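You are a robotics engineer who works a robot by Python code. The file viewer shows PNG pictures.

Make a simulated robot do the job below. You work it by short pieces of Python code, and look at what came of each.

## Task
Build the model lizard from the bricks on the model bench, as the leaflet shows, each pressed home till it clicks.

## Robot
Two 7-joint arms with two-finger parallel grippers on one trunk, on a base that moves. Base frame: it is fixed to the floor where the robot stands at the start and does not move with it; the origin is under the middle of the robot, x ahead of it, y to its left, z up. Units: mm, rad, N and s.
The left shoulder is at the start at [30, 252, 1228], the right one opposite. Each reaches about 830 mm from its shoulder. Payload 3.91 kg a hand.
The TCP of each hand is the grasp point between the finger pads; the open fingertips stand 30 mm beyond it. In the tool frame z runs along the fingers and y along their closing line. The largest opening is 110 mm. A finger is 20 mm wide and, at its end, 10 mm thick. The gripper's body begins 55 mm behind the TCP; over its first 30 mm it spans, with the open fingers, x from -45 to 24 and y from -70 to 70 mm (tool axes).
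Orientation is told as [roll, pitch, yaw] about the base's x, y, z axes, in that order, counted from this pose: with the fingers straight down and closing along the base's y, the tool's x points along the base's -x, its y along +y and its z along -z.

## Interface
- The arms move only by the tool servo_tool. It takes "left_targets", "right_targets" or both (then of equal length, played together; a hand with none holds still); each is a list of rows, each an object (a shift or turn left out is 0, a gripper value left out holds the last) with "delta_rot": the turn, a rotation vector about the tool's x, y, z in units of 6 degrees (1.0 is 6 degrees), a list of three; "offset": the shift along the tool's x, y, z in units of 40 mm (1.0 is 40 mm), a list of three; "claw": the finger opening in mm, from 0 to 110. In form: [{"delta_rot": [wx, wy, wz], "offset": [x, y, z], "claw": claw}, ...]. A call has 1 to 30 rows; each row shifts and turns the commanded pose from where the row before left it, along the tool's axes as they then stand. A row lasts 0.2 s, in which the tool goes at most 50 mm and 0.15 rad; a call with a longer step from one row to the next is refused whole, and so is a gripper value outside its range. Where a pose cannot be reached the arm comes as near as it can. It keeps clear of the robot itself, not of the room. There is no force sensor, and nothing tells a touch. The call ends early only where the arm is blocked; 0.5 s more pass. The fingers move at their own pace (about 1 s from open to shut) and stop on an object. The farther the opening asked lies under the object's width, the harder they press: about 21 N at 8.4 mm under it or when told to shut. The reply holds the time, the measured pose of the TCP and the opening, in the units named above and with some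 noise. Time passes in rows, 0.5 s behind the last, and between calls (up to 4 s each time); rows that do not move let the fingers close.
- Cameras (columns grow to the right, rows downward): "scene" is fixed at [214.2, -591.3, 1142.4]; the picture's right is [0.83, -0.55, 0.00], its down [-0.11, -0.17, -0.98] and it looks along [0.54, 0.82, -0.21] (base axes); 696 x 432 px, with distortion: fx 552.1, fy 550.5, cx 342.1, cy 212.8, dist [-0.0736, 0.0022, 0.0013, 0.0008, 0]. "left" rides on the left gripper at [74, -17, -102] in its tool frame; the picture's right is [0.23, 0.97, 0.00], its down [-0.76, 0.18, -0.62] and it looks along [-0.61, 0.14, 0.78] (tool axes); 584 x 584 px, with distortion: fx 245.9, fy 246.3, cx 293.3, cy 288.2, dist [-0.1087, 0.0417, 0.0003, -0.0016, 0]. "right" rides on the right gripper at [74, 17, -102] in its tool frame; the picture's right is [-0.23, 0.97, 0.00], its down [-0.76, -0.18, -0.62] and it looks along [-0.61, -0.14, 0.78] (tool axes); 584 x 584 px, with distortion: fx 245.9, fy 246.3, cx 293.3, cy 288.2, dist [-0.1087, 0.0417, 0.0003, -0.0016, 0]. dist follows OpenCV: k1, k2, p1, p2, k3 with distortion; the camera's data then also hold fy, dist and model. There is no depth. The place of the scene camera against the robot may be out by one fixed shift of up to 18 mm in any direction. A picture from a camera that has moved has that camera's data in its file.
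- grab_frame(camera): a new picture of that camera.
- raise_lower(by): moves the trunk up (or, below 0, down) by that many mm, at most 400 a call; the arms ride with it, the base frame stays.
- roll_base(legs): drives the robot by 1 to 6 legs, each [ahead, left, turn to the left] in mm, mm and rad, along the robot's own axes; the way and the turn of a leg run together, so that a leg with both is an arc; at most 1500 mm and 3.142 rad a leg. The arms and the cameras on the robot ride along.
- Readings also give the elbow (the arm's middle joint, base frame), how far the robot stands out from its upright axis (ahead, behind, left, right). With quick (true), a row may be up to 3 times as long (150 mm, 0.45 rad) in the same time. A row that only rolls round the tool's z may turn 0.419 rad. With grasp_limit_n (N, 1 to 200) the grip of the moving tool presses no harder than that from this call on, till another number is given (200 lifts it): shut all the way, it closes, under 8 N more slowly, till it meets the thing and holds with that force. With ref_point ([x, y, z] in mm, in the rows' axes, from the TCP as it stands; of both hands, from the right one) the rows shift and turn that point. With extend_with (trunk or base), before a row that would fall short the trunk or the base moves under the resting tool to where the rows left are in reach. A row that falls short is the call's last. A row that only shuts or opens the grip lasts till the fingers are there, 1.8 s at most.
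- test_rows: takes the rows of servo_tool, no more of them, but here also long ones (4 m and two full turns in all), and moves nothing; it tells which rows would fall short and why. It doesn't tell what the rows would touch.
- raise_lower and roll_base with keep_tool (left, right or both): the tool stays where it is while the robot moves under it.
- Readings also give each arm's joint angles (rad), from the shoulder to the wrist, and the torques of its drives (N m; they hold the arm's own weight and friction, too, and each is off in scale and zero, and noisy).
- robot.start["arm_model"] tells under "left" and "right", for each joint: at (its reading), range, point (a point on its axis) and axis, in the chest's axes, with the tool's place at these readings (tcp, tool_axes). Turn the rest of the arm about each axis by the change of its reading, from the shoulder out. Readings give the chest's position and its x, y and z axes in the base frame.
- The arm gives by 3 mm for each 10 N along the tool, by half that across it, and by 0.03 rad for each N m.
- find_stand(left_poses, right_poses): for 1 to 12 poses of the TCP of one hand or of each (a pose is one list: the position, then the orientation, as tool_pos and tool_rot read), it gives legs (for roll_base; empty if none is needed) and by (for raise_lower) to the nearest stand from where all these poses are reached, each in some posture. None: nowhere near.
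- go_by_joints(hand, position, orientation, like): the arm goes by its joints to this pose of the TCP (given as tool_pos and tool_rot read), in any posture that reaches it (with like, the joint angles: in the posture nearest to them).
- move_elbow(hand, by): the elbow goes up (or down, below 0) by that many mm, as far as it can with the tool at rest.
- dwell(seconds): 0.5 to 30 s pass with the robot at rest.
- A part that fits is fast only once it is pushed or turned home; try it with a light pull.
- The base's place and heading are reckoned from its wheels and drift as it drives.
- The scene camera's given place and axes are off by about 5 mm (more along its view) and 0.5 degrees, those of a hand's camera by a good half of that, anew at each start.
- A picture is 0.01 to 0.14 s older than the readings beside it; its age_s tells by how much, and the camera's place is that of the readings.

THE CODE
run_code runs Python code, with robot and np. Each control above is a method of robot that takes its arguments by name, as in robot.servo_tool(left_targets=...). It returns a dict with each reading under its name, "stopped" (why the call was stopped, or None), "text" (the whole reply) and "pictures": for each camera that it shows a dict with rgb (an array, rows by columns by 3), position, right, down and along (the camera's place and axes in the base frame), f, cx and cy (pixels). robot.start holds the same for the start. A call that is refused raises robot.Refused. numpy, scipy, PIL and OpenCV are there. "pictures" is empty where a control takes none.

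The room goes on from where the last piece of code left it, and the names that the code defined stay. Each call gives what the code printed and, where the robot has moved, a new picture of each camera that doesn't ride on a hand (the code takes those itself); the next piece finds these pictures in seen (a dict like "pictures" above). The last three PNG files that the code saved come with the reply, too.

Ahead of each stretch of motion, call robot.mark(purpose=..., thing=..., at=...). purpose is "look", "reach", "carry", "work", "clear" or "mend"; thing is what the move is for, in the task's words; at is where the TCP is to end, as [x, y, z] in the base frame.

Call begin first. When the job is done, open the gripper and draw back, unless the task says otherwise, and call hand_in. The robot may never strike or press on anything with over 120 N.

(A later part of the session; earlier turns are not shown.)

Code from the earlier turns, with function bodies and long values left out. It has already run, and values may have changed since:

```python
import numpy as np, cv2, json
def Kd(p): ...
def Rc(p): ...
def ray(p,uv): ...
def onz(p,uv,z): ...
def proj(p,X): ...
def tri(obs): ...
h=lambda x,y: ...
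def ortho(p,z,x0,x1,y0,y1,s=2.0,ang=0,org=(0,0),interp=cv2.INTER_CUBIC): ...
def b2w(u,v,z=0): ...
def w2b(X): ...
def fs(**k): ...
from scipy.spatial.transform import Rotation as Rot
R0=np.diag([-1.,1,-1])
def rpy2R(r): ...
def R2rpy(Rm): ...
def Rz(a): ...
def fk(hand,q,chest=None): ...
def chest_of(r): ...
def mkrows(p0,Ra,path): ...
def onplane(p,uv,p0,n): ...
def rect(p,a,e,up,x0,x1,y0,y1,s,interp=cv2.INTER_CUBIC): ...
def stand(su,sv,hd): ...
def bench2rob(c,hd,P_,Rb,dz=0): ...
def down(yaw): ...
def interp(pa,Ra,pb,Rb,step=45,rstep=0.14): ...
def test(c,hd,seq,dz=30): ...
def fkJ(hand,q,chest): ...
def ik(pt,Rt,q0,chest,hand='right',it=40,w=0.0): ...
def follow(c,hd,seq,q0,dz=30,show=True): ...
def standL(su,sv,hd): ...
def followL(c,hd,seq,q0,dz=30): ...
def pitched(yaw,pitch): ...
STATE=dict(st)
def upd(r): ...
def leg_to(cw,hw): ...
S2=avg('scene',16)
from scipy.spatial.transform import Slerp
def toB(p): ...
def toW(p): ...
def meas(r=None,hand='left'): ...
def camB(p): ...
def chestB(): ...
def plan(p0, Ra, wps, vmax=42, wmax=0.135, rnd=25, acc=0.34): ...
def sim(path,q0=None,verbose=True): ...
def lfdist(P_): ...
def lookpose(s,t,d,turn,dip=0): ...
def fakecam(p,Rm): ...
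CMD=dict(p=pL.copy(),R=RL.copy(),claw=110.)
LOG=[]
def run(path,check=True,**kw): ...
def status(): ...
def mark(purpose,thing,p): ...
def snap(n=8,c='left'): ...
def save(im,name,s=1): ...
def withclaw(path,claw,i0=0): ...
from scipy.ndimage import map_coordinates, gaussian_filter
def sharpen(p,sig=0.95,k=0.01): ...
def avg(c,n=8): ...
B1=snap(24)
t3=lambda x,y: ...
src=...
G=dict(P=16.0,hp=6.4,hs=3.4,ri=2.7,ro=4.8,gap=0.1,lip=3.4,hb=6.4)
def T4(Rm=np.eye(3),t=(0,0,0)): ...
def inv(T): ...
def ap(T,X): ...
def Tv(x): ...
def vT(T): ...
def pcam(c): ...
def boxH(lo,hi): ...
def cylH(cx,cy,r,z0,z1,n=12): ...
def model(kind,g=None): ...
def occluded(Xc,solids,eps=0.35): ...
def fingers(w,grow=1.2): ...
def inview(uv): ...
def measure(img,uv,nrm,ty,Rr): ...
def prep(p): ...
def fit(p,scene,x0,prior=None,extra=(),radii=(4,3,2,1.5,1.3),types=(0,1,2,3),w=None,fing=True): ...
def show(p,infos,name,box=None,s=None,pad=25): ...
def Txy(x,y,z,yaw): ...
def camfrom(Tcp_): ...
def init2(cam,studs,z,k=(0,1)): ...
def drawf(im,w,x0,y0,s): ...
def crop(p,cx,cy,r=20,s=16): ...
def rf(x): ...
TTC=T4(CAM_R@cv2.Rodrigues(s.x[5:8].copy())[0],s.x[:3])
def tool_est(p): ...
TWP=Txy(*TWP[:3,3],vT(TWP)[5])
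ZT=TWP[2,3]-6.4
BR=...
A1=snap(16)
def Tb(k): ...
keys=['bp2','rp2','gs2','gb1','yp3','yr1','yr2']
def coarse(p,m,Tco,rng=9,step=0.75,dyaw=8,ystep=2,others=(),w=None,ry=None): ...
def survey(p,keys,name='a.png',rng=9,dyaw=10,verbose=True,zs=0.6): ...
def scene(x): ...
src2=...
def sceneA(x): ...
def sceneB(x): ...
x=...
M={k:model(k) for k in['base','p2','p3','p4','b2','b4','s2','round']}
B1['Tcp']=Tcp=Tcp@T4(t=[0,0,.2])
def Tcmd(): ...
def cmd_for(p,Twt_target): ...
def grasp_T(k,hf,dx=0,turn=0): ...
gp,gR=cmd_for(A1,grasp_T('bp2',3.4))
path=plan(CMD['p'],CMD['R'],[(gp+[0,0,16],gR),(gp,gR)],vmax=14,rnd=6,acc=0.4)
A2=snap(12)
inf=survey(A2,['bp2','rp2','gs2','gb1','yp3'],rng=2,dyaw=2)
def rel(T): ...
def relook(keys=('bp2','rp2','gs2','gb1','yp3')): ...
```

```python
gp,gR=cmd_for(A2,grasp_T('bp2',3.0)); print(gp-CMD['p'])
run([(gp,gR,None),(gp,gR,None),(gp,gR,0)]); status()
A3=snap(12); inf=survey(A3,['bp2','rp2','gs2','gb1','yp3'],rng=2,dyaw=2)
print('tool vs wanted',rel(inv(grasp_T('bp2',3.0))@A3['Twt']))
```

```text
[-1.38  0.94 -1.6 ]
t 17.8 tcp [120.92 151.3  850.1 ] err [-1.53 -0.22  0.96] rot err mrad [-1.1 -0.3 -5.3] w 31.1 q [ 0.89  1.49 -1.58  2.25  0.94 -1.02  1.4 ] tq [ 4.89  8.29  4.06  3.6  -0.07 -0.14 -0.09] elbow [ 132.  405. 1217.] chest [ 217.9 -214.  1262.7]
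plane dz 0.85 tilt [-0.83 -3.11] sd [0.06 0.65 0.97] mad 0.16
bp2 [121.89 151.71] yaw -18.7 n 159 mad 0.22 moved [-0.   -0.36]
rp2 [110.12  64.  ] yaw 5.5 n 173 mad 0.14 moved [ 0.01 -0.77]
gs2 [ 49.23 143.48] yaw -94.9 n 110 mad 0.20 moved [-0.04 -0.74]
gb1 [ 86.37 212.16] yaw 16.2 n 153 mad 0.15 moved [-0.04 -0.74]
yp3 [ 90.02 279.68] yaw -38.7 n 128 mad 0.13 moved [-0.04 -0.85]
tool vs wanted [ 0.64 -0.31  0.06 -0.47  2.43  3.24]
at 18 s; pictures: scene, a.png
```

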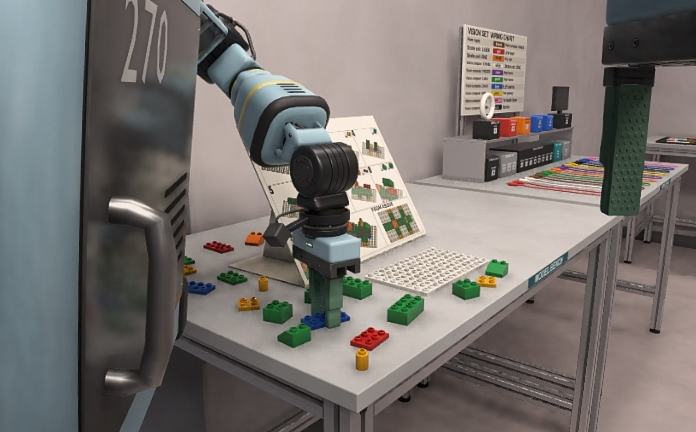

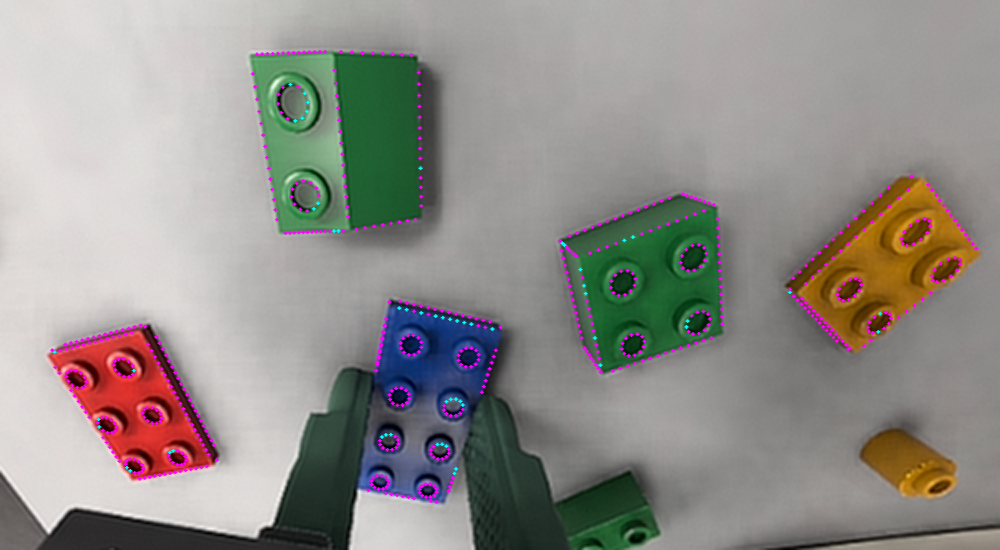

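```python
PLACED=[]   # (name,kind,T_plate_brick)
def spot(c0,c1,r0,r1,lvl,yaw=0): return Txy(8*(c0+c1+1),8*(r0+r1+1),6.4*lvl,np.radians(yaw))
HELD={}
def take(k,p): HELD.clear(); HELD.update(k=k,kind=BR[k][0],T=inv(p['Twt'])@Tb(k))
take('bp2',A3); print(rel(T4(R0)@HELD['T']))
def look(p,held=True,name='a.png',hp=(1,0.5,1,0.01,0.02,0.02),verbose=True,upd_=True,crng=0,box=None):
    """camera against the base plate and what is built; held brick against the hand"""
    global TWP
    Twt=tool_est(p); Tcp0=inv(Twt@TTC)@TWP; Cc=inv(TTC)
    oth=[(M[k],Tcp0@T) for n,k,T in PLACED]+([(M[HELD['kind']],Cc@HELD['T'])] if held else [])
    Tcp0=coarse(p,M['base'],Tcp0,rng=3,step=0.75,dyaw=0,others=oth)
    c=T4(t=np.r_[ap(inv(Tcp0),[ap(Cc,[[30,0,30]])[0]])[0][:2],0]); Tc=lambda x:Tcp0@c@Tv(x[:6])@inv(c)
    fixed=lambda x:[(M['base'],Tc(x))]+[(M[k],Tc(x)@T) for n,k,T in PLACED]
    x,inf=fit(p,fixed,[0]*6,prior=[3,3,2,.01,.01,.02],extra=oth[len(PLACED):],radii=(3,2,1.5,1.3)); infs=[inf]
    p['Tcp']=Tc(x); p['Twt']=TWP@inv(p['Tcp'])@Cc; p['Tpt']=inv(p['Tcp'])@Cc; p['inf']=inf
    p['TWP']=Twt@inv(p['Tpt'])
    if verbose: print('plate fit n %d mad %.2f sd'%(inf['n'],inf['mad']),inf['sd'][:3],'| tool in plate',p['Tpt'][:3,3],'| vision-cmd',p['Twt'][:3,3]-p['cmd'],(Rot.from_matrix(p['Twt'][:3,:3]@p['cR'].T).as_rotvec()*1e3).round(1),'| plate by readings',rel(inv(TWP)@p['TWP']))
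    if held:
        m=M[HELD['kind']]; T0=HELD['T']; ex=[(M[k],p['Tcp']@T) for n,k,T in PLACED]
        if crng: T0=TTC@coarse(p,m,Cc@T0,rng=crng,step=0.5,dyaw=0,others=ex)
        y,inf2=fit(p,lambda y:[(m,Cc@T0@Tv(y))],[0]*6,prior=hp,extra=ex,radii=(2.5,2,1.5,1.3)); infs.append(inf2)
        p['Ttb']=T0@Tv(y); p['Tpb']=p['Tpt']@p['Ttb']; p['inf2']=inf2
        if verbose: print('held fit n %d mad %.2f'%(inf2['n'],inf2['mad']),'slip',rel(inv(HELD['T'])@p['Ttb']),'sd',inf2['sd']*[1,1,1,1e3,1e3,1e3])
        if verbose and 'goal' in HELD: print('BRICK vs GOAL',rel(inv(HELD['goal'])@p['Tpb']))
        if upd_: HELD['T']=p['Ttb']
    if name: show(p,infs,name,box=box or (130,60,470,340),s=4)
    return p
HELD['goal']=spot(8,11,3,4,0)
def hover_cmd(dz,bias=(0,0,0)):
    T=TWP@T4(t=[0,0,dz])@HELD['goal']@inv(HELD['T']); return T[:3,3]+bias,T[:3,:3]
hp_,hR=hover_cmd(9); print(hp_)
p_=CMD['p']
path=plan(p_,CMD['R'],[(p_+[2,0,42],CMD['R']),(hp_+[-30,0,32],hR),(hp_+[0,0,14],hR),(hp_,hR)],rnd=22); sim(path); print(len(path),np.array([a for a,b,c in path]))
mark('carry','blue 2x4 plate',hp_-[0,0,9])
run(path); status()
H1=look(snap(12))
```

```text
[  0.72   0.29 -32.93  -0.47  -2.43   3.24]
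[457.21 150.67 864.83]
q [ 1.17  1.   -1.35  0.75  1.55 -1.22  0.47] worst 0 clear 129 margin 0.20 elbow [ 190.  260. 1163.]
12 [[123.1  151.51 862.45]
 [127.65 151.5  885.71]
 [161.64 151.41 891.84]
 [200.86 151.3  892.57]
 [240.08 151.19 893.31]
 [279.3  151.08 894.05]
 [318.52 150.98 894.79]
 [357.74 150.87 895.52]
 [396.96 150.76 896.25]
 [434.7  150.68 891.5 ]
 [453.74 150.67 876.2 ]
 [457.21 150.67 864.83]]
t 20.7 tcp [454.79 151.18 865.5 ] err [-2.42  0.51  0.67] rot err mrad [-0.6 -4.4 -4.7] w 30.8 q [ 1.2   1.03 -1.41  0.81  1.58 -1.2   0.5 ] tq [12.9   7.49  4.94 -0.02  0.08 -0.08 -0.18] elbow [ 190.  271. 1168.] chest [ 219.9 -214.8 1260.4]
plate fit n 728 mad 0.13 sd [0.01 0.01 0.02] | tool in plate [157.55  64.58  42.06] | vision-cmd [-1.79  0.92  0.12] [-0.7  2.  -4.7] | plate by readings [-0.88  0.01  0.12  0.26 -5.59 -0.42]
held fit n 166 mad 0.26 slip [  0.61   0.1   -3.89   6.51 -28.78  -4.64] sd [0.12 0.07 0.2  5.57 4.39 1.95]
BRICK vs GOAL [ -1.27   0.96   5.23   5.74 -26.86  -9.29]
at 21 s; pictures: scene, a.png
```

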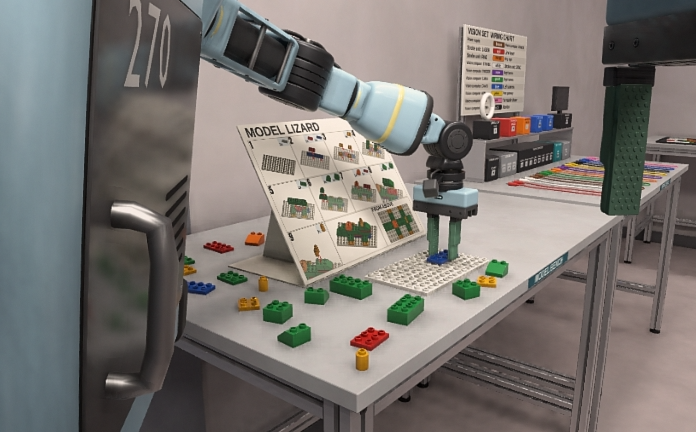

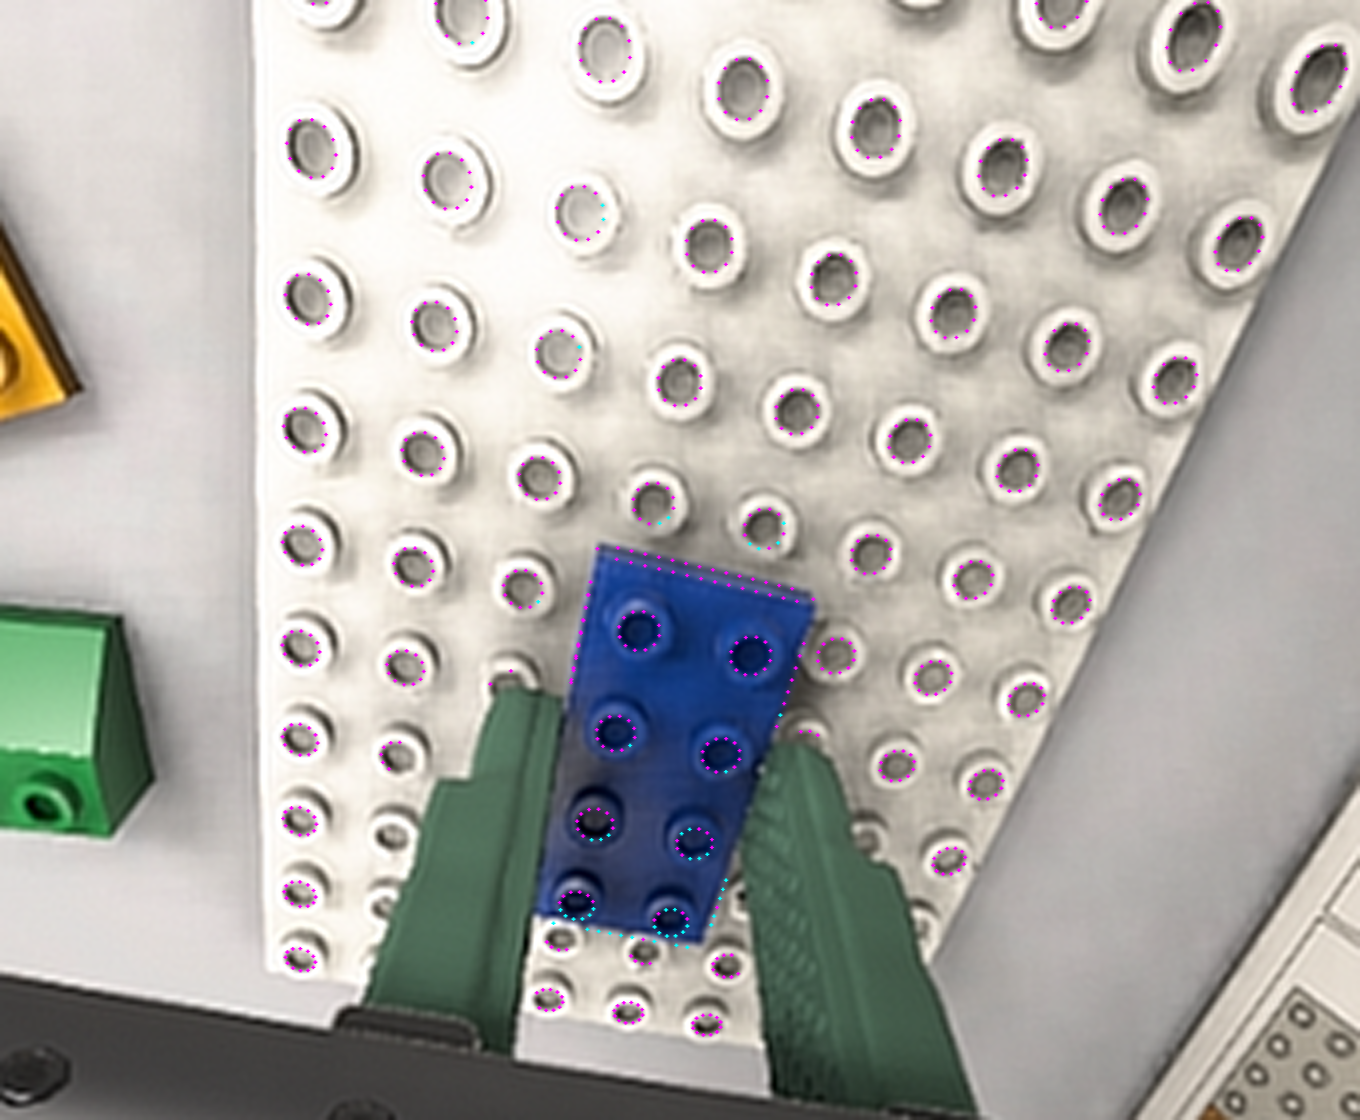

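```python
Cc=inv(TTC); T0=inv(A3['Twt'])@Tb('bp2')
for nm,p in [('A3',A3),('H1',H1)]:
    y,inf2=fit(p,lambda y:[(M['p4'],Cc@T0@Tv(y))],[0]*6 if nm=='A3' else [0,0,-2,0,-.08,0],prior=(5,2,5,.05,.5,.1),radii=(4,3,2.5,2,1.5,1.3,1.3)); print(nm,rel(Tv(y)),inf2['mad'],inf2['n'],inf2['sd'])
H2=snap(24)
save(np.hstack([crop(A3,296,247,60,7),crop(H2,296,247,60,7)]),'a.png')
S3=avg('scene',12); save(S3['rgb'][225:285,400:480],'b.png',14)
```

```text
A3 [ 0.21  0.11 -0.31 10.   -7.26  1.27] 0.2089051749387698 160 [0.12 0.06 0.19 0.01 0.   0.  ]
H1 [ 0.61  0.05 -4.68  2.15 -9.92 -7.2 ] 0.15852121254362922 167 [0.12 0.06 0.19 0.01 0.   0.  ]
at 21 s; pictures: a.png, b.png
```

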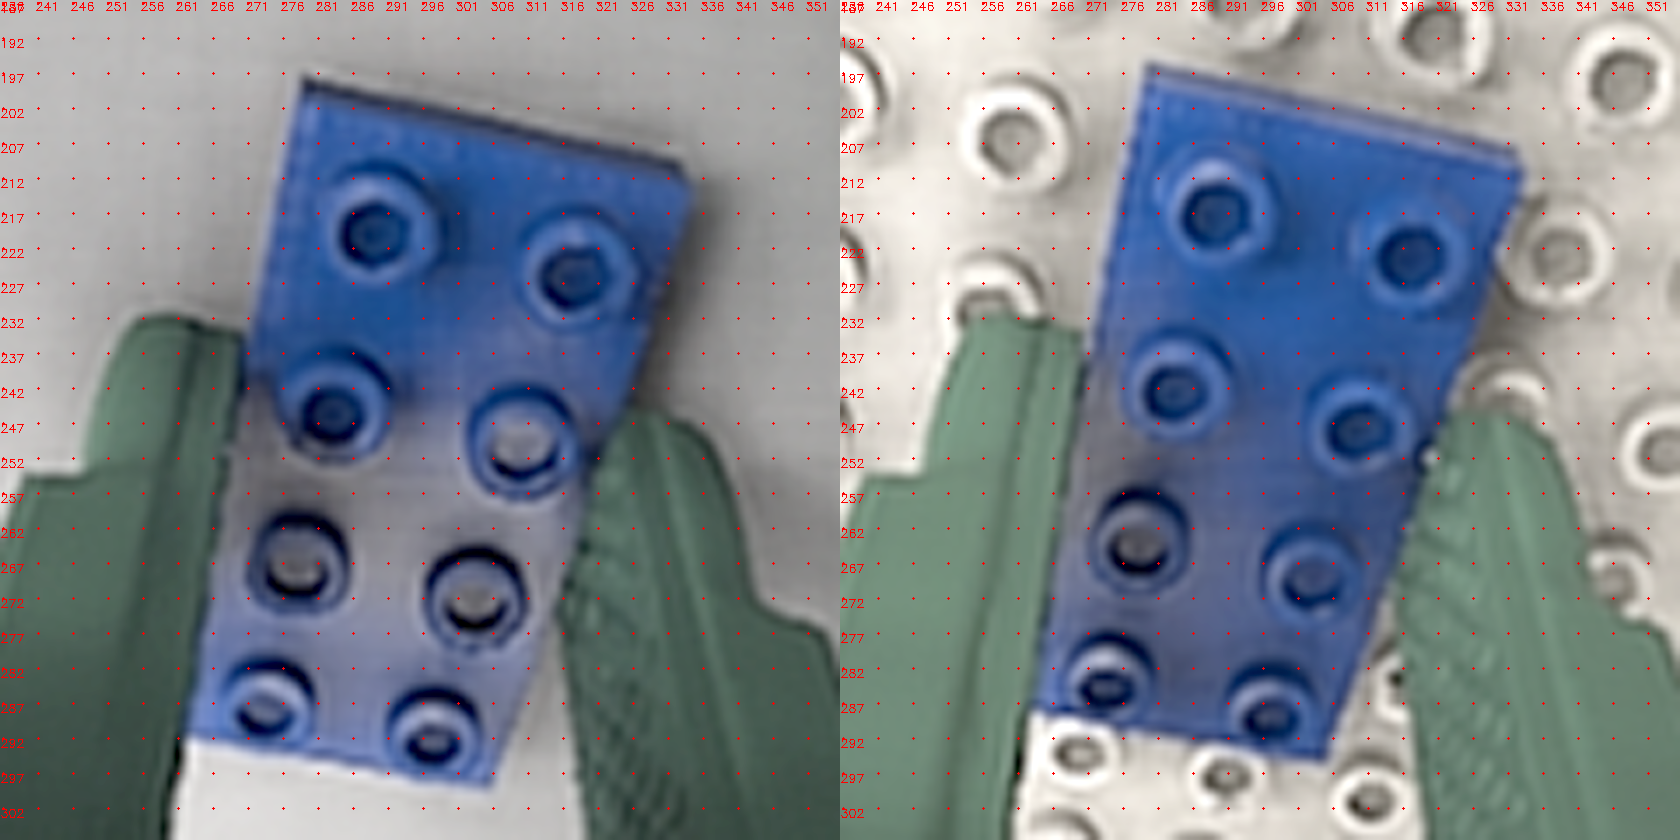

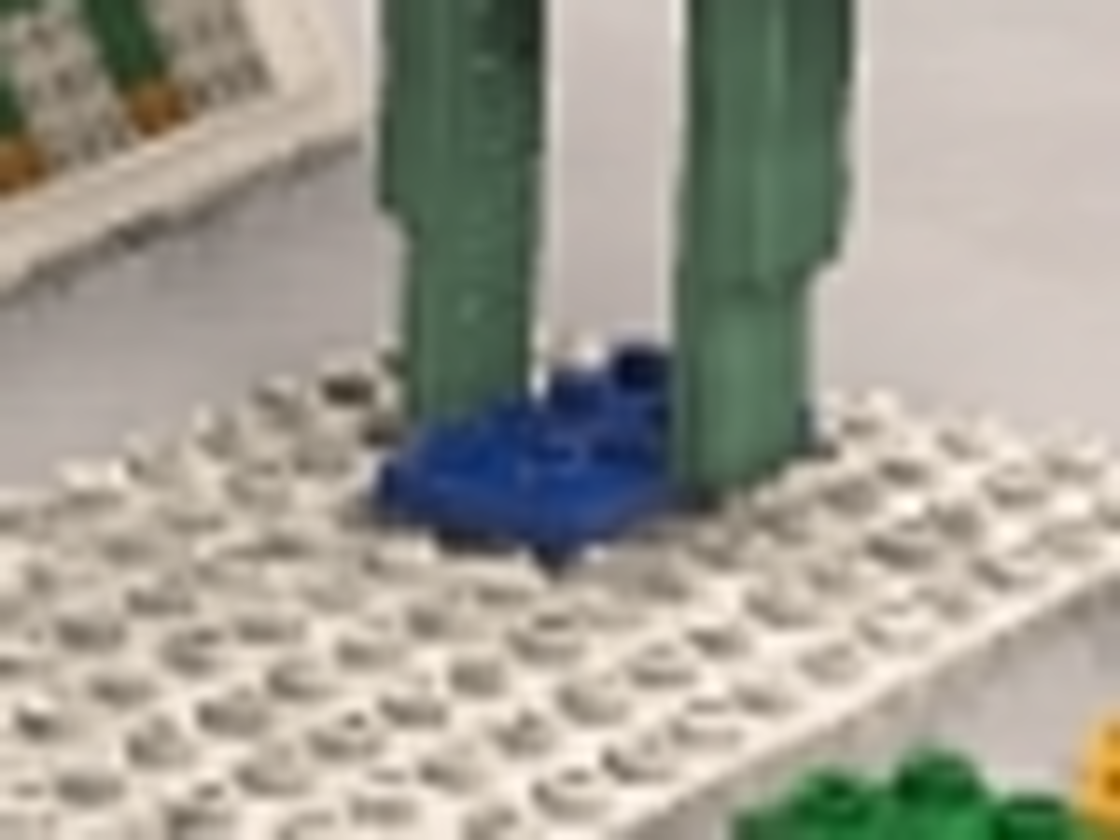

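```python
HELD['T']=T0@Tv([0.6,0,-4.6,0,0,-.005])
H2=look(H2,hp=(2,1,3,.02,.05,.05),name=None)
print('brick in tool',rel(T4(R0)@HELD['T']))
r=robot.grab_frame(camera='left'); print({k:v for k,v in r.items() if k!='pictures'})
def prof(p,a,b,n=41):
    uv=np.linspace(a,b,n); g=p['rgb'].mean(2); return map_coordinates(g,[uv[:,1],uv[:,0]],order=3)
for a,b in [((236,280),(216,280)),((345,290),(365,290))]:
    for p in(A3,H2):
        g=prof(p,a,b,81); dg=np.abs(np.diff(g)); i=dg.argmax(); k=slice(max(0,i-8),i+9); print(a,(np.arange(80)[k]*dg[k]).sum()/dg[k].sum()*0.25)
save(np.vstack([np.hstack([crop(A3,268,240,16,20),crop(A3,322,255,16,20)]),np.hstack([crop(H2,268,240,16,20),crop(H2,322,255,16,20)])]),'a.png')
```

```text
plate fit n 741 mad 0.13 sd [0.01 0.01 0.02] | tool in plate [157.55  64.58  42.05] | vision-cmd [-1.79  0.92  0.11] [-0.6  2.  -4.7] | plate by readings [-0.88  0.01  0.13  0.25 -5.61 -0.42]
held fit n 167 mad 0.16 slip [-0.02  0.05 -0.06  1.83 -9.45 -2.33] sd [0.12 0.06 0.19 5.   3.25 1.41]
BRICK vs GOAL [ -1.3    0.9    4.45   1.09  -7.49 -11.98]
brick in tool [  1.32   0.34 -37.59   1.36 -11.88  -4.09]
{'stopped': None, 'text': 'taken', 'taken': ''}
(236, 280) 5.305634699241926
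(236, 280) 4.815906993754603
(345, 290) 13.047629572905093
(345, 290) 13.061529015737806
at 21 s; pictures: a.png
```

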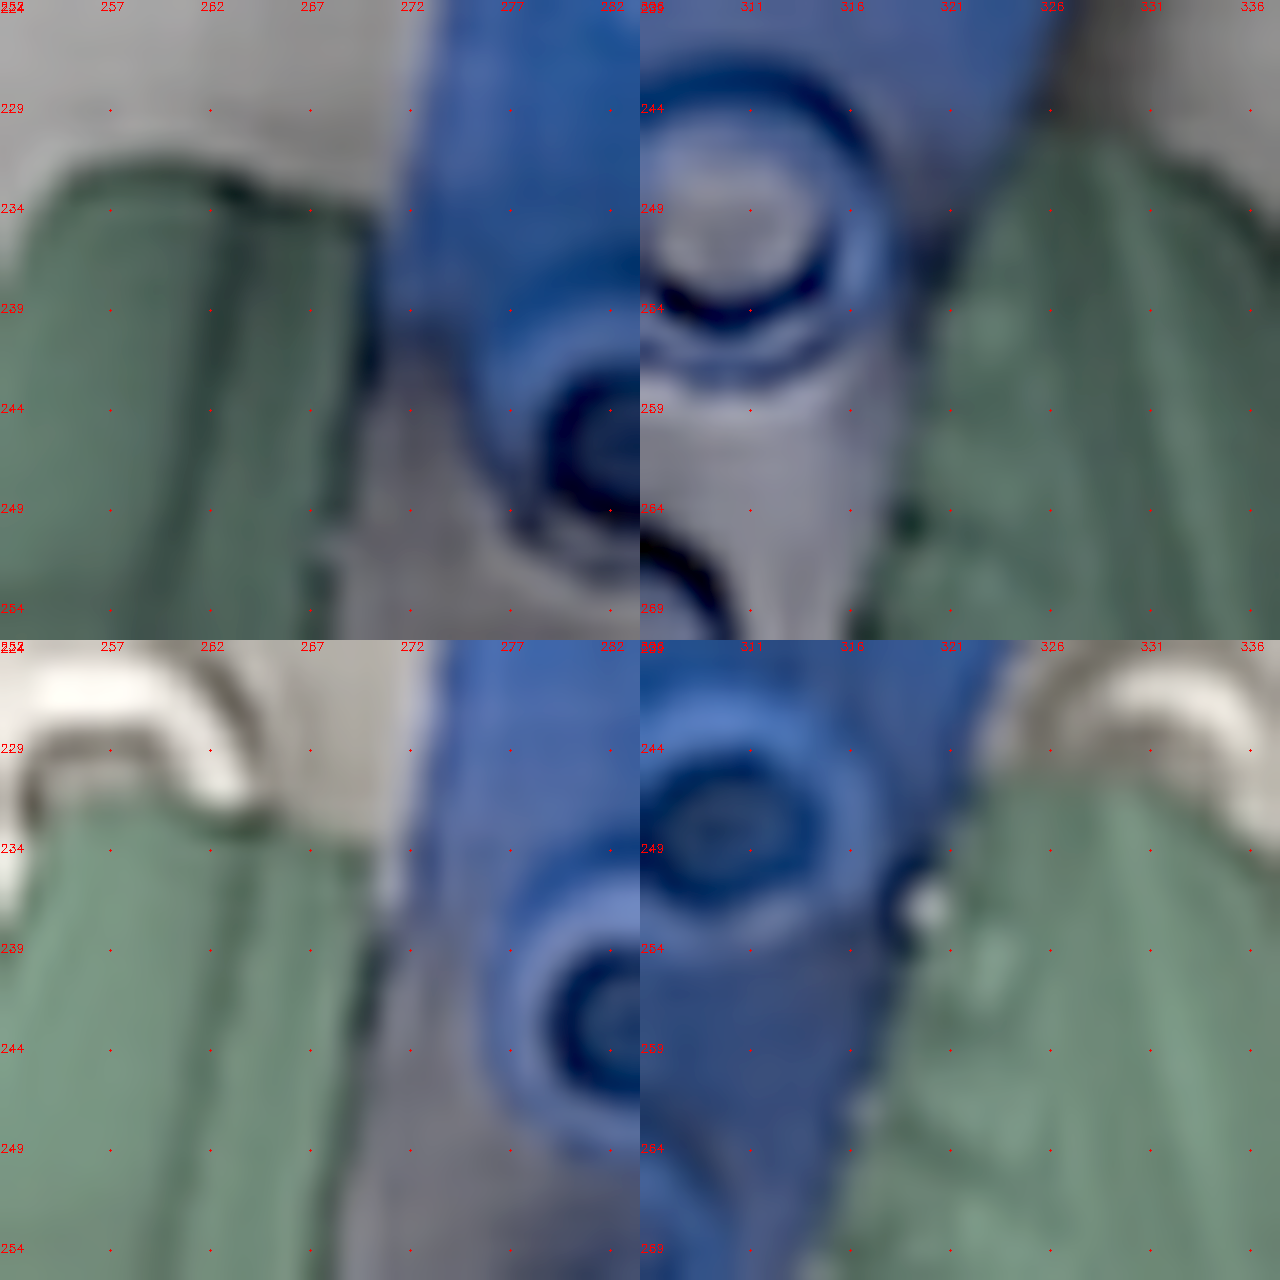

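```python
def corr(p,dz=None,gain=1.0,level=True,off=(0,0)):
    """command that brings the held brick over its goal (dz above), keeping the tool upright"""
    e=inv(HELD['goal'])@p['Tpb']; yaw=np.arctan2(e[1,0],e[0,0]); Rg=HELD['goal'][:3,:3]
    dp=Rg@(np.array([off[0],off[1],e[2,3] if dz is None else dz])-e[:3,3]); c=p['Tpb'][:3,3]
    Rr=Rz(-yaw)
    if level:
        z=p['Tpt'][:3,2]; ax=np.cross(z,[0,0,-1.]); Rr=Rr@cv2.Rodrigues(ax*0.6)[0]
    D=T4(t=c+gain*dp)@T4(Rr)@T4(t=-c)
    T=T4(p['cR'],p['cmd'])@inv(p['Tpt'])@D@p['Tpt']; return T[:3,3],T[:3,:3]
cp_,cR_=corr(H2); print(cp_-CMD['p'])
run([(cp_,cR_,None),(cp_,cR_,None)]); status()
H3=look(snap(12),hp=(2,1,3,.02,.05,.05))
```

```text
[ 1.19 -0.94 -0.  ]
t 21.4 tcp [457.13 148.97 864.7 ] err [-1.27 -0.77 -0.13] rot err mrad [-0.6  2.2  0.3] w 30.8 q [ 1.2   1.02 -1.41  0.79  1.58 -1.2   0.5 ] tq [14.01  7.41  4.55  0.11 -0.02 -0.18 -0.08] elbow [ 193.  265. 1163.] chest [ 220.1 -214.9 1260.4]
plate fit n 729 mad 0.13 sd [0.01 0.01 0.02] | tool in plate [159.7   63.31  40.9 ] | vision-cmd [-0.85  0.55 -1.03] [-0.4  5.3  1.5] | plate by readings [-0.95 -0.58  1.   -0.3  -3.77 -0.4 ]
held fit n 166 mad 0.16 slip [-0.05  0.02  0.12  3.18  0.46  0.76] sd [0.11 0.06 0.18 5.07 3.16 1.45]
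BRICK vs GOAL [ 0.77 -0.32  3.42  4.65 -6.31  6.97]
at 21 s; pictures: scene, a.png
```

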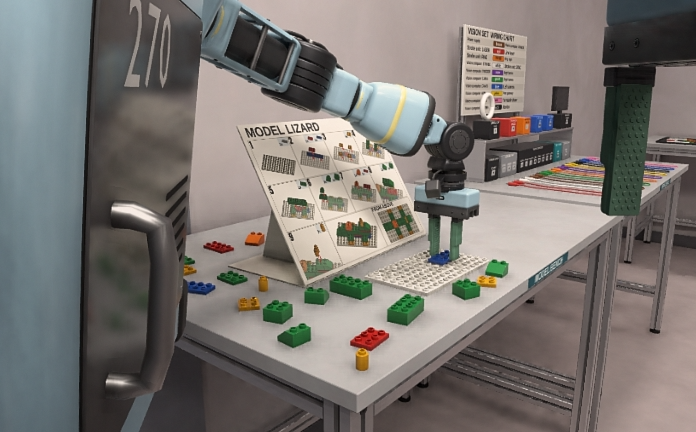

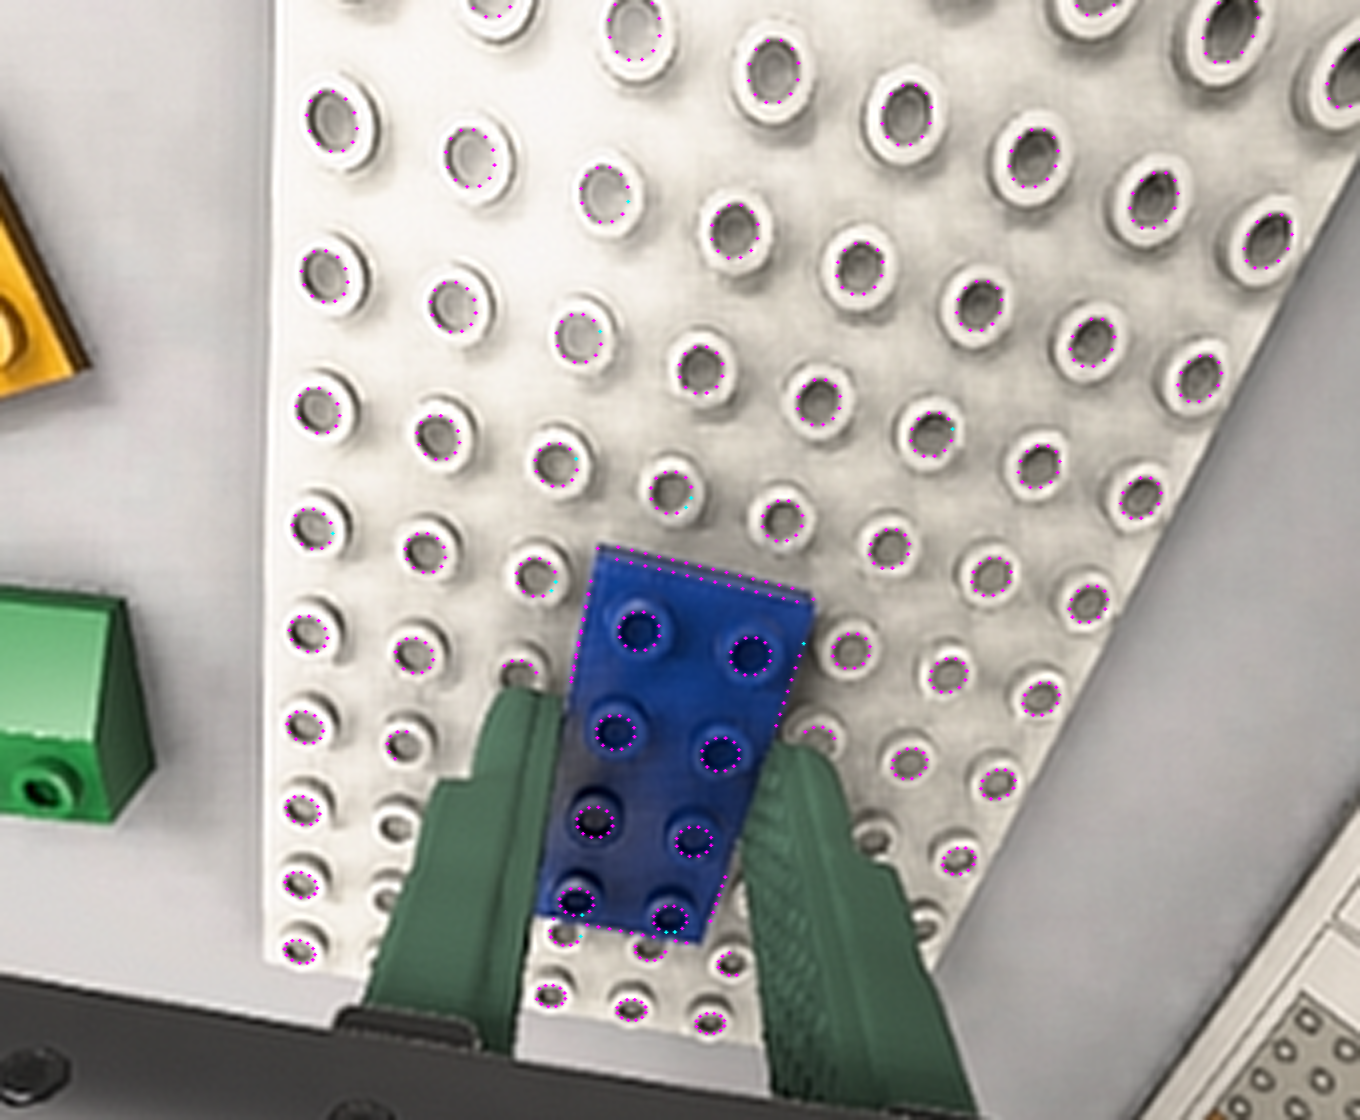

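```python
def glide(pt,Rt,n,hold=0,claw=None):
    sl=Slerp([0,1],Rot.from_matrix(np.array([CMD['R'],Rt])))
    return [(CMD['p']+(pt-CMD['p'])*k/n,sl(k/n).as_matrix(),claw) for k in range(1,n+1)]+[(pt,Rt,claw)]*hold
cp_,cR_=corr(H3,gain=0.7); cR_=Slerp([0,1],Rot.from_matrix(np.array([CMD['R'],cR_])))(0.7).as_matrix()
mark('work','blue 2x4 plate',cp_-[0,0,4])
run(glide(cp_-[0,0,4],cR_,3)); status()
H4=look(snap(12),hp=(2,1,3,.02,.05,.05),name=None)
```

```text
t 22.2 tcp [455.67 149.65 865.3 ] err [-2.08 -0.34  4.48] rot err mrad [0.4 1.3 3.2] w 31.0 q [ 1.2   1.02 -1.4   0.79  1.58 -1.2   0.5 ] tq [11.13  7.43  3.5   0.33  0.18 -0.21 -0.07] elbow [ 193.  265. 1163.] chest [ 219.7 -215.1 1260.4]
plate fit n 730 mad 0.15 sd [0.01 0.01 0.02] | tool in plate [159.31  63.75  40.06] | vision-cmd [-0.58  0.75  2.13] [0.3 5.9 3.9] | plate by readings [-1.7  -0.37  1.25  1.31 -4.1  -0.49]
held fit n 166 mad 0.18 slip [-0.01 -0.07 -0.01 -5.16  7.77 -1.97] sd [0.11 0.06 0.19 5.11 3.24 1.45]
BRICK vs GOAL [ 0.43  0.08  2.57  0.15 -0.11  2.51]
at 22 s; pictures: scene
```

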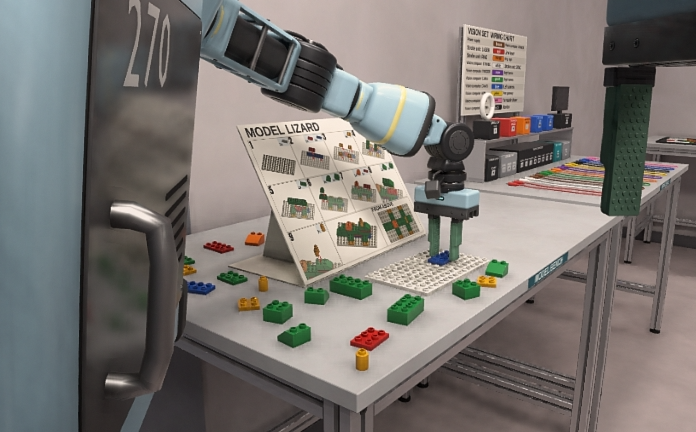

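```python
def force(ref=None):
    q=np.array(STATE['left_joint angles']); J=fkJ('left',q,chestB())[3]; dt=np.array(STATE['left_joint torques'])-np.array(ref)
    return -np.linalg.lstsq(J[:3,:4].T/1000,dt[:4],rcond=None)[0], -(J[2,:4]@dt[:4])/(J[2,:4]@J[2,:4])*1000
TQ0=np.mean([LOG[-2]['tq'],LOG[-3]['tq']],0); print(force(TQ0))
run(glide(CMD['p']+[-0.2,0,-6],CMD['R'],3)); status(); print(force(TQ0))
H5=look(snap(12),hp=(2,1,3,.02,.05,.05),name='a.png')
```

```text
(array([ 5.12, -1.63,  1.  ]), np.float64(4.738314922972425))
t 22.9 tcp [456.82 150.96 863.3 ] err [-0.73  0.97  8.48] rot err mrad [-3.6 -1.6  0.2] w 30.8 q [ 1.19  1.02 -1.4   0.78  1.58 -1.19  0.49] tq [ 6.04  4.34  1.21  0.06  0.06 -0.04 -0.07] elbow [ 192.  264. 1162.] chest [ 219.4 -215.1 1260.2]
(array([-1.84,  0.24, 17.98]), np.float64(16.699758395965013))
plate fit n 728 mad 0.13 sd [0.01 0.01 0.02] | tool in plate [159.23  63.9   39.04] | vision-cmd [-0.45  0.9   7.11] [-3.4  2.9  2.1] | plate by readings [-0.21 -0.    0.99 -0.18 -3.94 -0.36]
held fit n 166 mad 0.15 slip [-0.08  0.05  0.57  4.55 -2.11 -0.89] sd [0.11 0.06 0.18 5.06 3.11 1.47]
BRICK vs GOAL [ 0.39  0.15  2.12  1.1  -5.27 -0.15]
at 23 s; pictures: scene, a.png
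```

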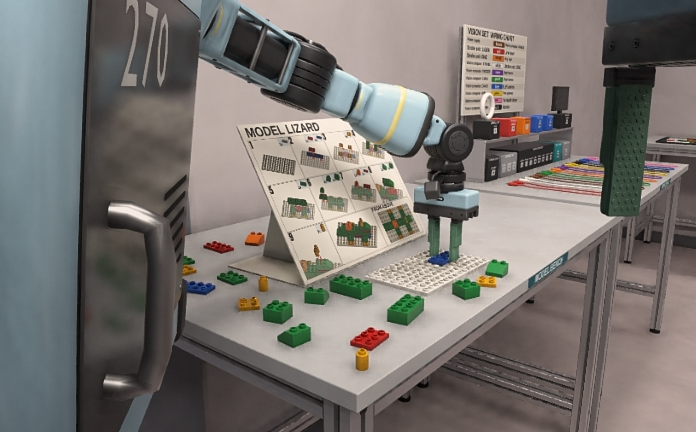

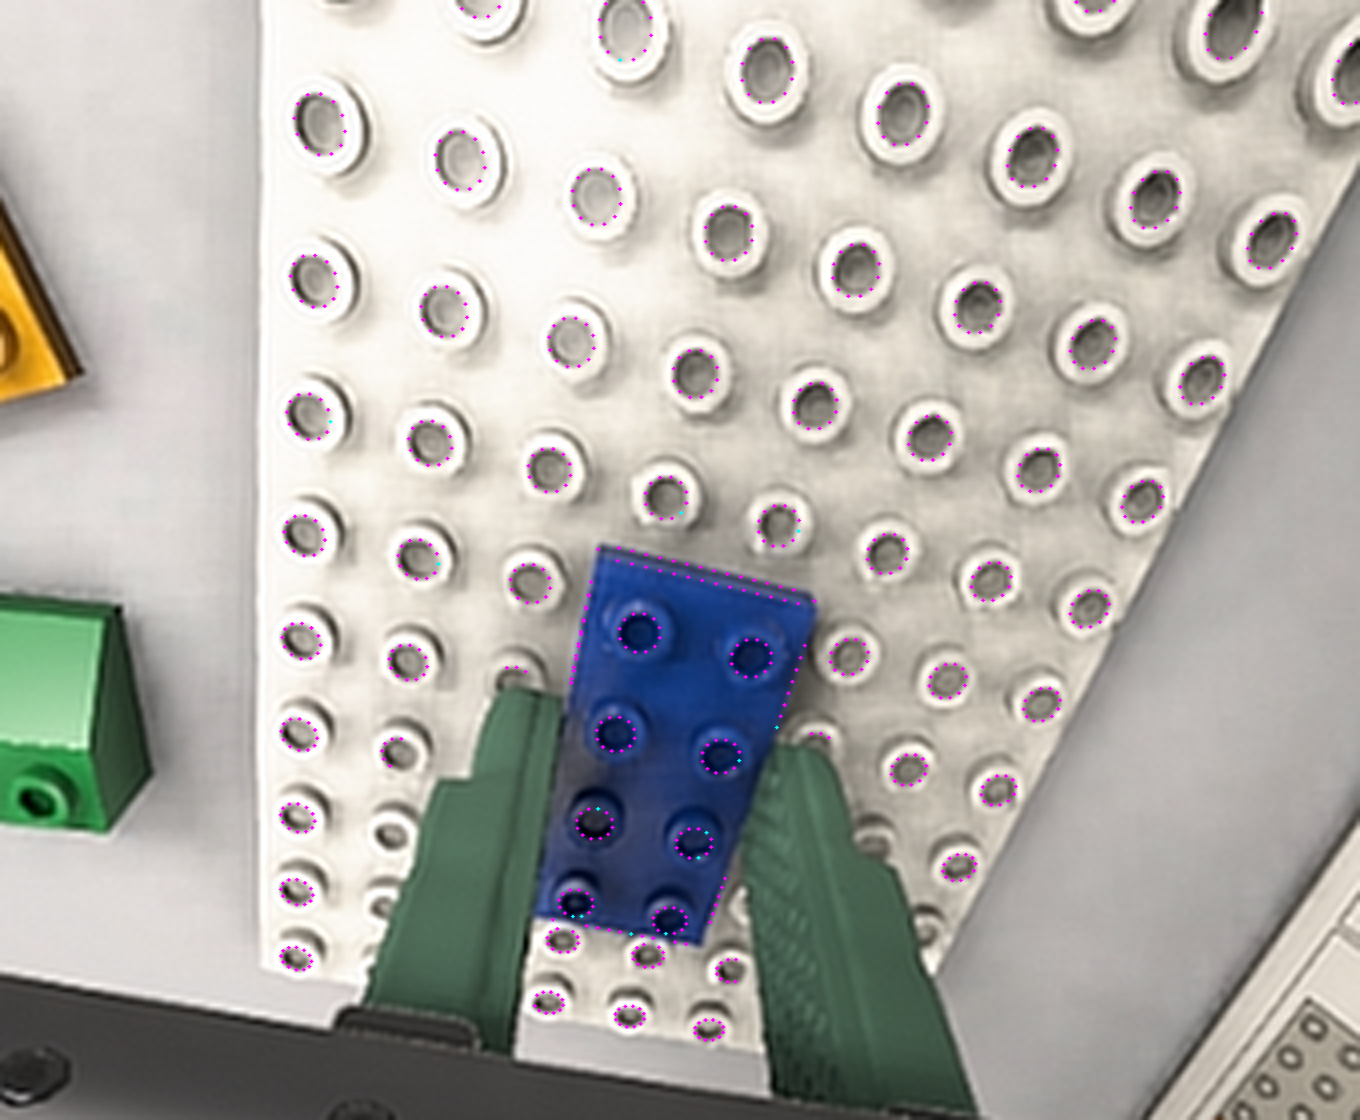

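```python
run(glide(CMD['p']+[0,0,-5],CMD['R'],3)); status(); print(force(TQ0))
H6=look(snap(12),hp=(2,1,3,.02,.05,.05),name='a.png')
```

```text
t 23.6 tcp [457.34 150.27 860.7 ] err [-0.21  0.28 10.88] rot err mrad [0.4 1.3 1.2] w 30.8 q [ 1.19  1.   -1.4   0.74  1.58 -1.2   0.47] tq [ 5.05  3.6   0.41 -0.36 -0.13  0.5  -0.11] elbow [ 191.  258. 1163.] chest [ 217.4 -217.  1260.7]
(array([-6.6 ,  0.86, 24.06]), np.float64(19.436259348977064))
plate fit n 719 mad 0.13 sd [0.01 0.01 0.02] | tool in plate [159.4   63.85  36.45] | vision-cmd [-0.29  0.84  9.52] [-1.5  6.4  2.6] | plate by readings [ 0.04  0.14  0.5   1.32 -5.73 -0.5 ]
held fit n 165 mad 0.13 slip [-0.02 -0.04  0.05 -1.33  3.08 -0.1 ] sd [0.11 0.05 0.18 4.89 3.07 1.44]
BRICK vs GOAL [ 0.41  0.12 -0.42  1.57  1.33  0.2 ]
at 24 s; pictures: scene, a.png
```

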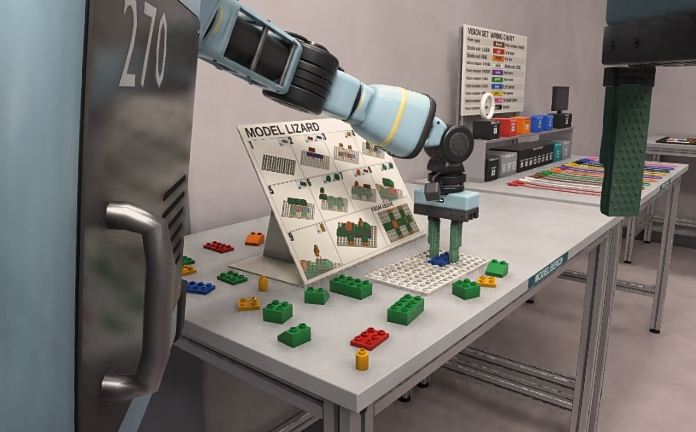

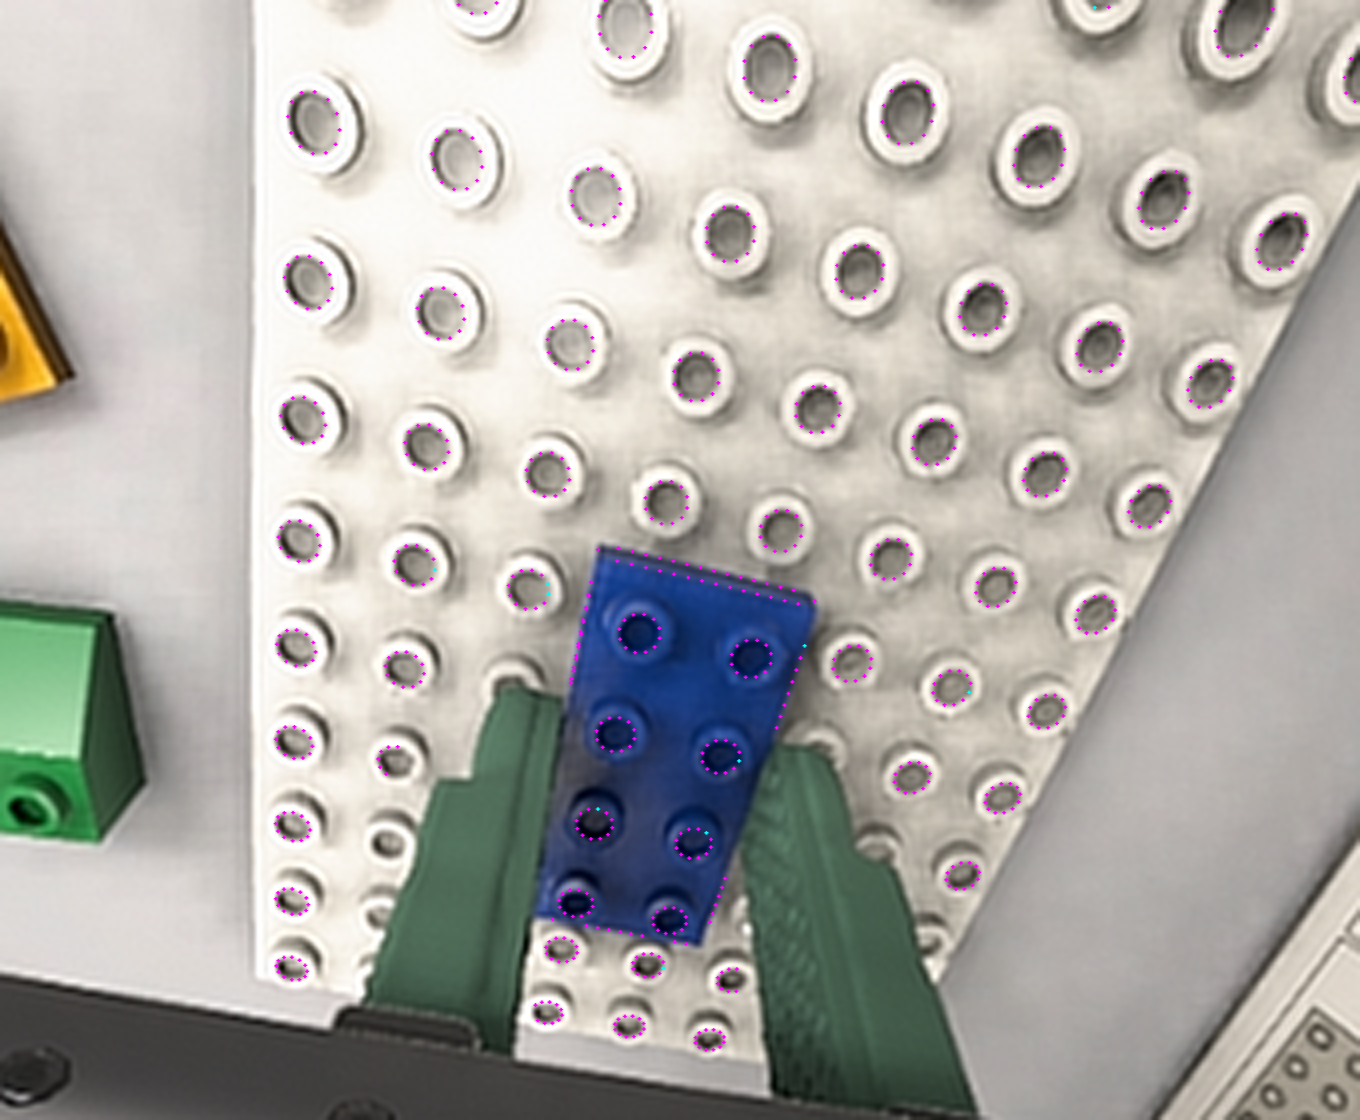

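```python
run(glide(CMD['p']+[0,0,12.3],CMD['R'],3)); status(); print(force(TQ0))
H7=look(snap(12),hp=(2,1,3,.02,.05,.05),name=None)
S4=avg('scene',12); save(np.vstack([S2['rgb'][235:305,355:515],S4['rgb'][235:305,355:515]]),'b.png',8)
```

```text
t 24.7 tcp [457.64 151.22 861.8 ] err [ 0.09  1.24 -0.32] rot err mrad [ 0.4 -0.7  1.2] w 30.8 q [ 1.19  1.02 -1.4   0.78  1.57 -1.19  0.49] tq [14.29  7.48  4.8   0.12  0.17 -0.27 -0.15] elbow [ 192.  265. 1165.] chest [ 221.  -214.3 1260.7]
(array([-0.06,  0.29, -1.32]), np.float64(-1.4093503017694025))
plate fit n 719 mad 0.13 sd [0.01 0.01 0.02] | tool in plate [159.39  63.83  36.47] | vision-cmd [-0.3   0.83 -2.75] [-1.   6.3  2.6] | plate by readings [ 0.81  0.26  0.99  1.09 -6.75 -0.29]
held fit n 165 mad 0.14 slip [-0.03  0.01  0.04  0.33  0.87  0.1 ] sd [0.11 0.06 0.18 4.92 3.09 1.46]
BRICK vs GOAL [ 0.37  0.13 -0.35  2.38  2.14  0.33]
at 25 s; pictures: scene, b.png
```

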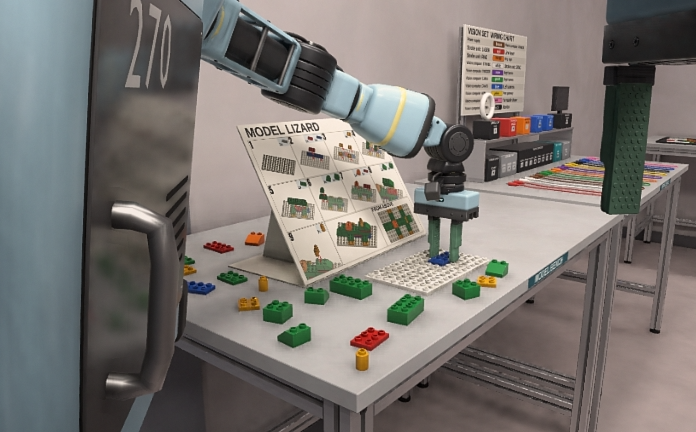

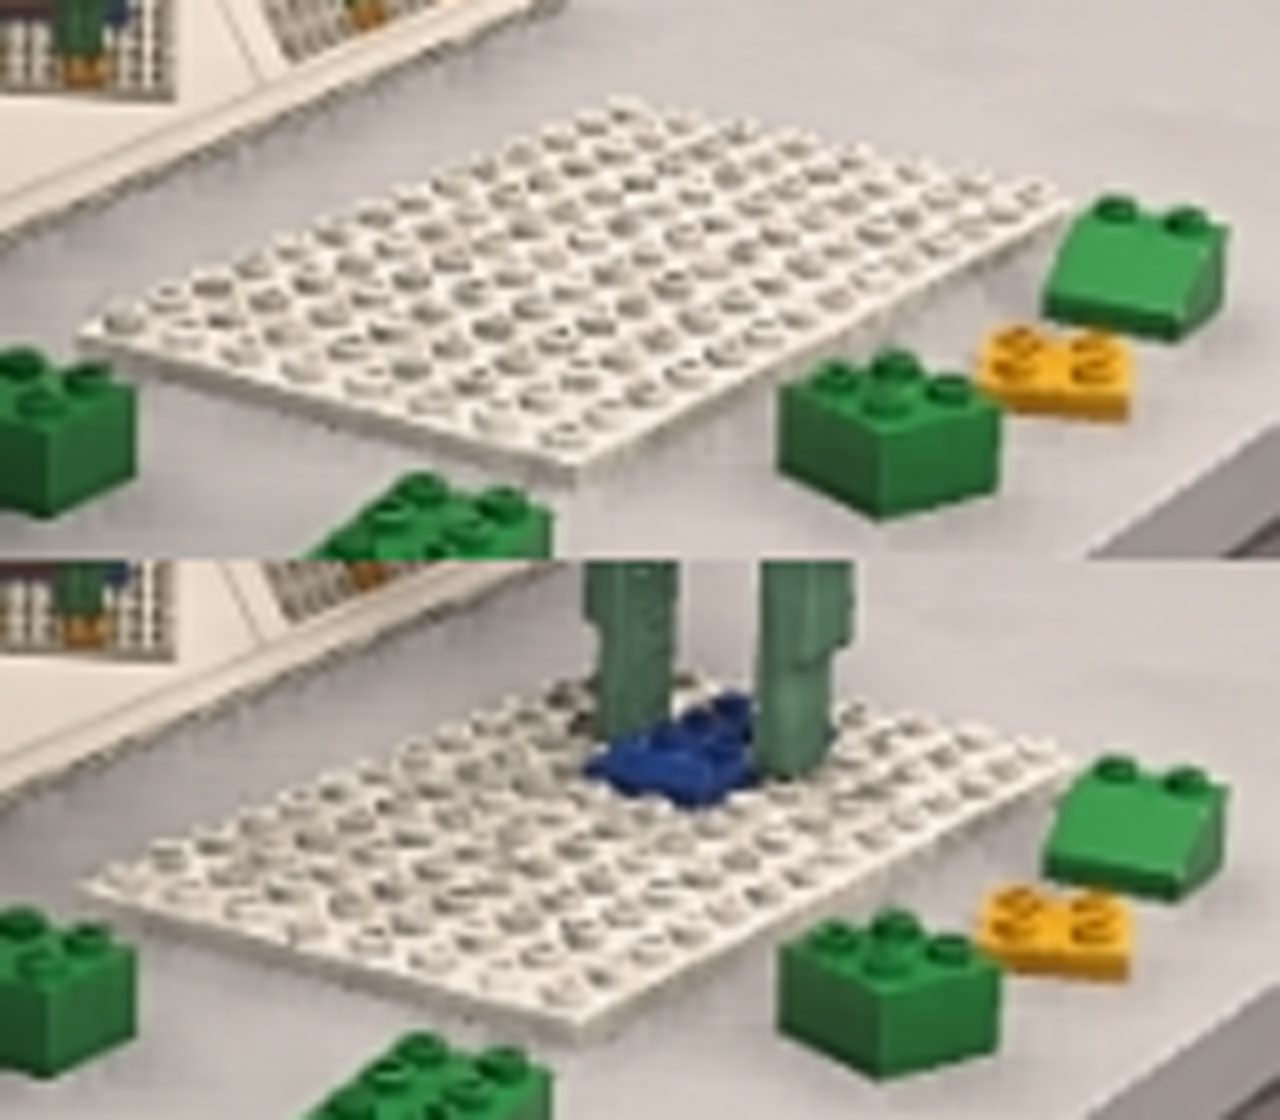

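```python
def base_lift(p,keys=('gs3','yp4')):
    Tcw=p['Tcp']@inv(TWP); out=[]
    for k in keys:
        T=coarse(p,M[BR[k][0]],Tcw@Tb(k),rng=2,step=.5,dyaw=2)
        x,inf=fit(p,lambda x:[(M[BR[k][0]],T@Txy(x[0],x[1],0,x[2]))],[0]*3,radii=(2,1.5,1.3)); out.append((inv(p['Tcp'])@T@Txy(x[0],x[1],0,x[2]))[:2,3])
    return np.array(out).ravel()
for nm,p in [('H2',H2),('H4',H4),('H6',H6),('H7',H7)]: print(nm,base_lift(p))
```

```text
H2 [173.97 -38.16 115.41 -47.16]
H4 [174.03 -37.63 115.44 -46.64]
H6 [174.05 -37.67 115.45 -46.71]
H7 [172.77 -37.55 114.61 -46.66]
at 25 s; pictures: none, as the robot has not moved
```

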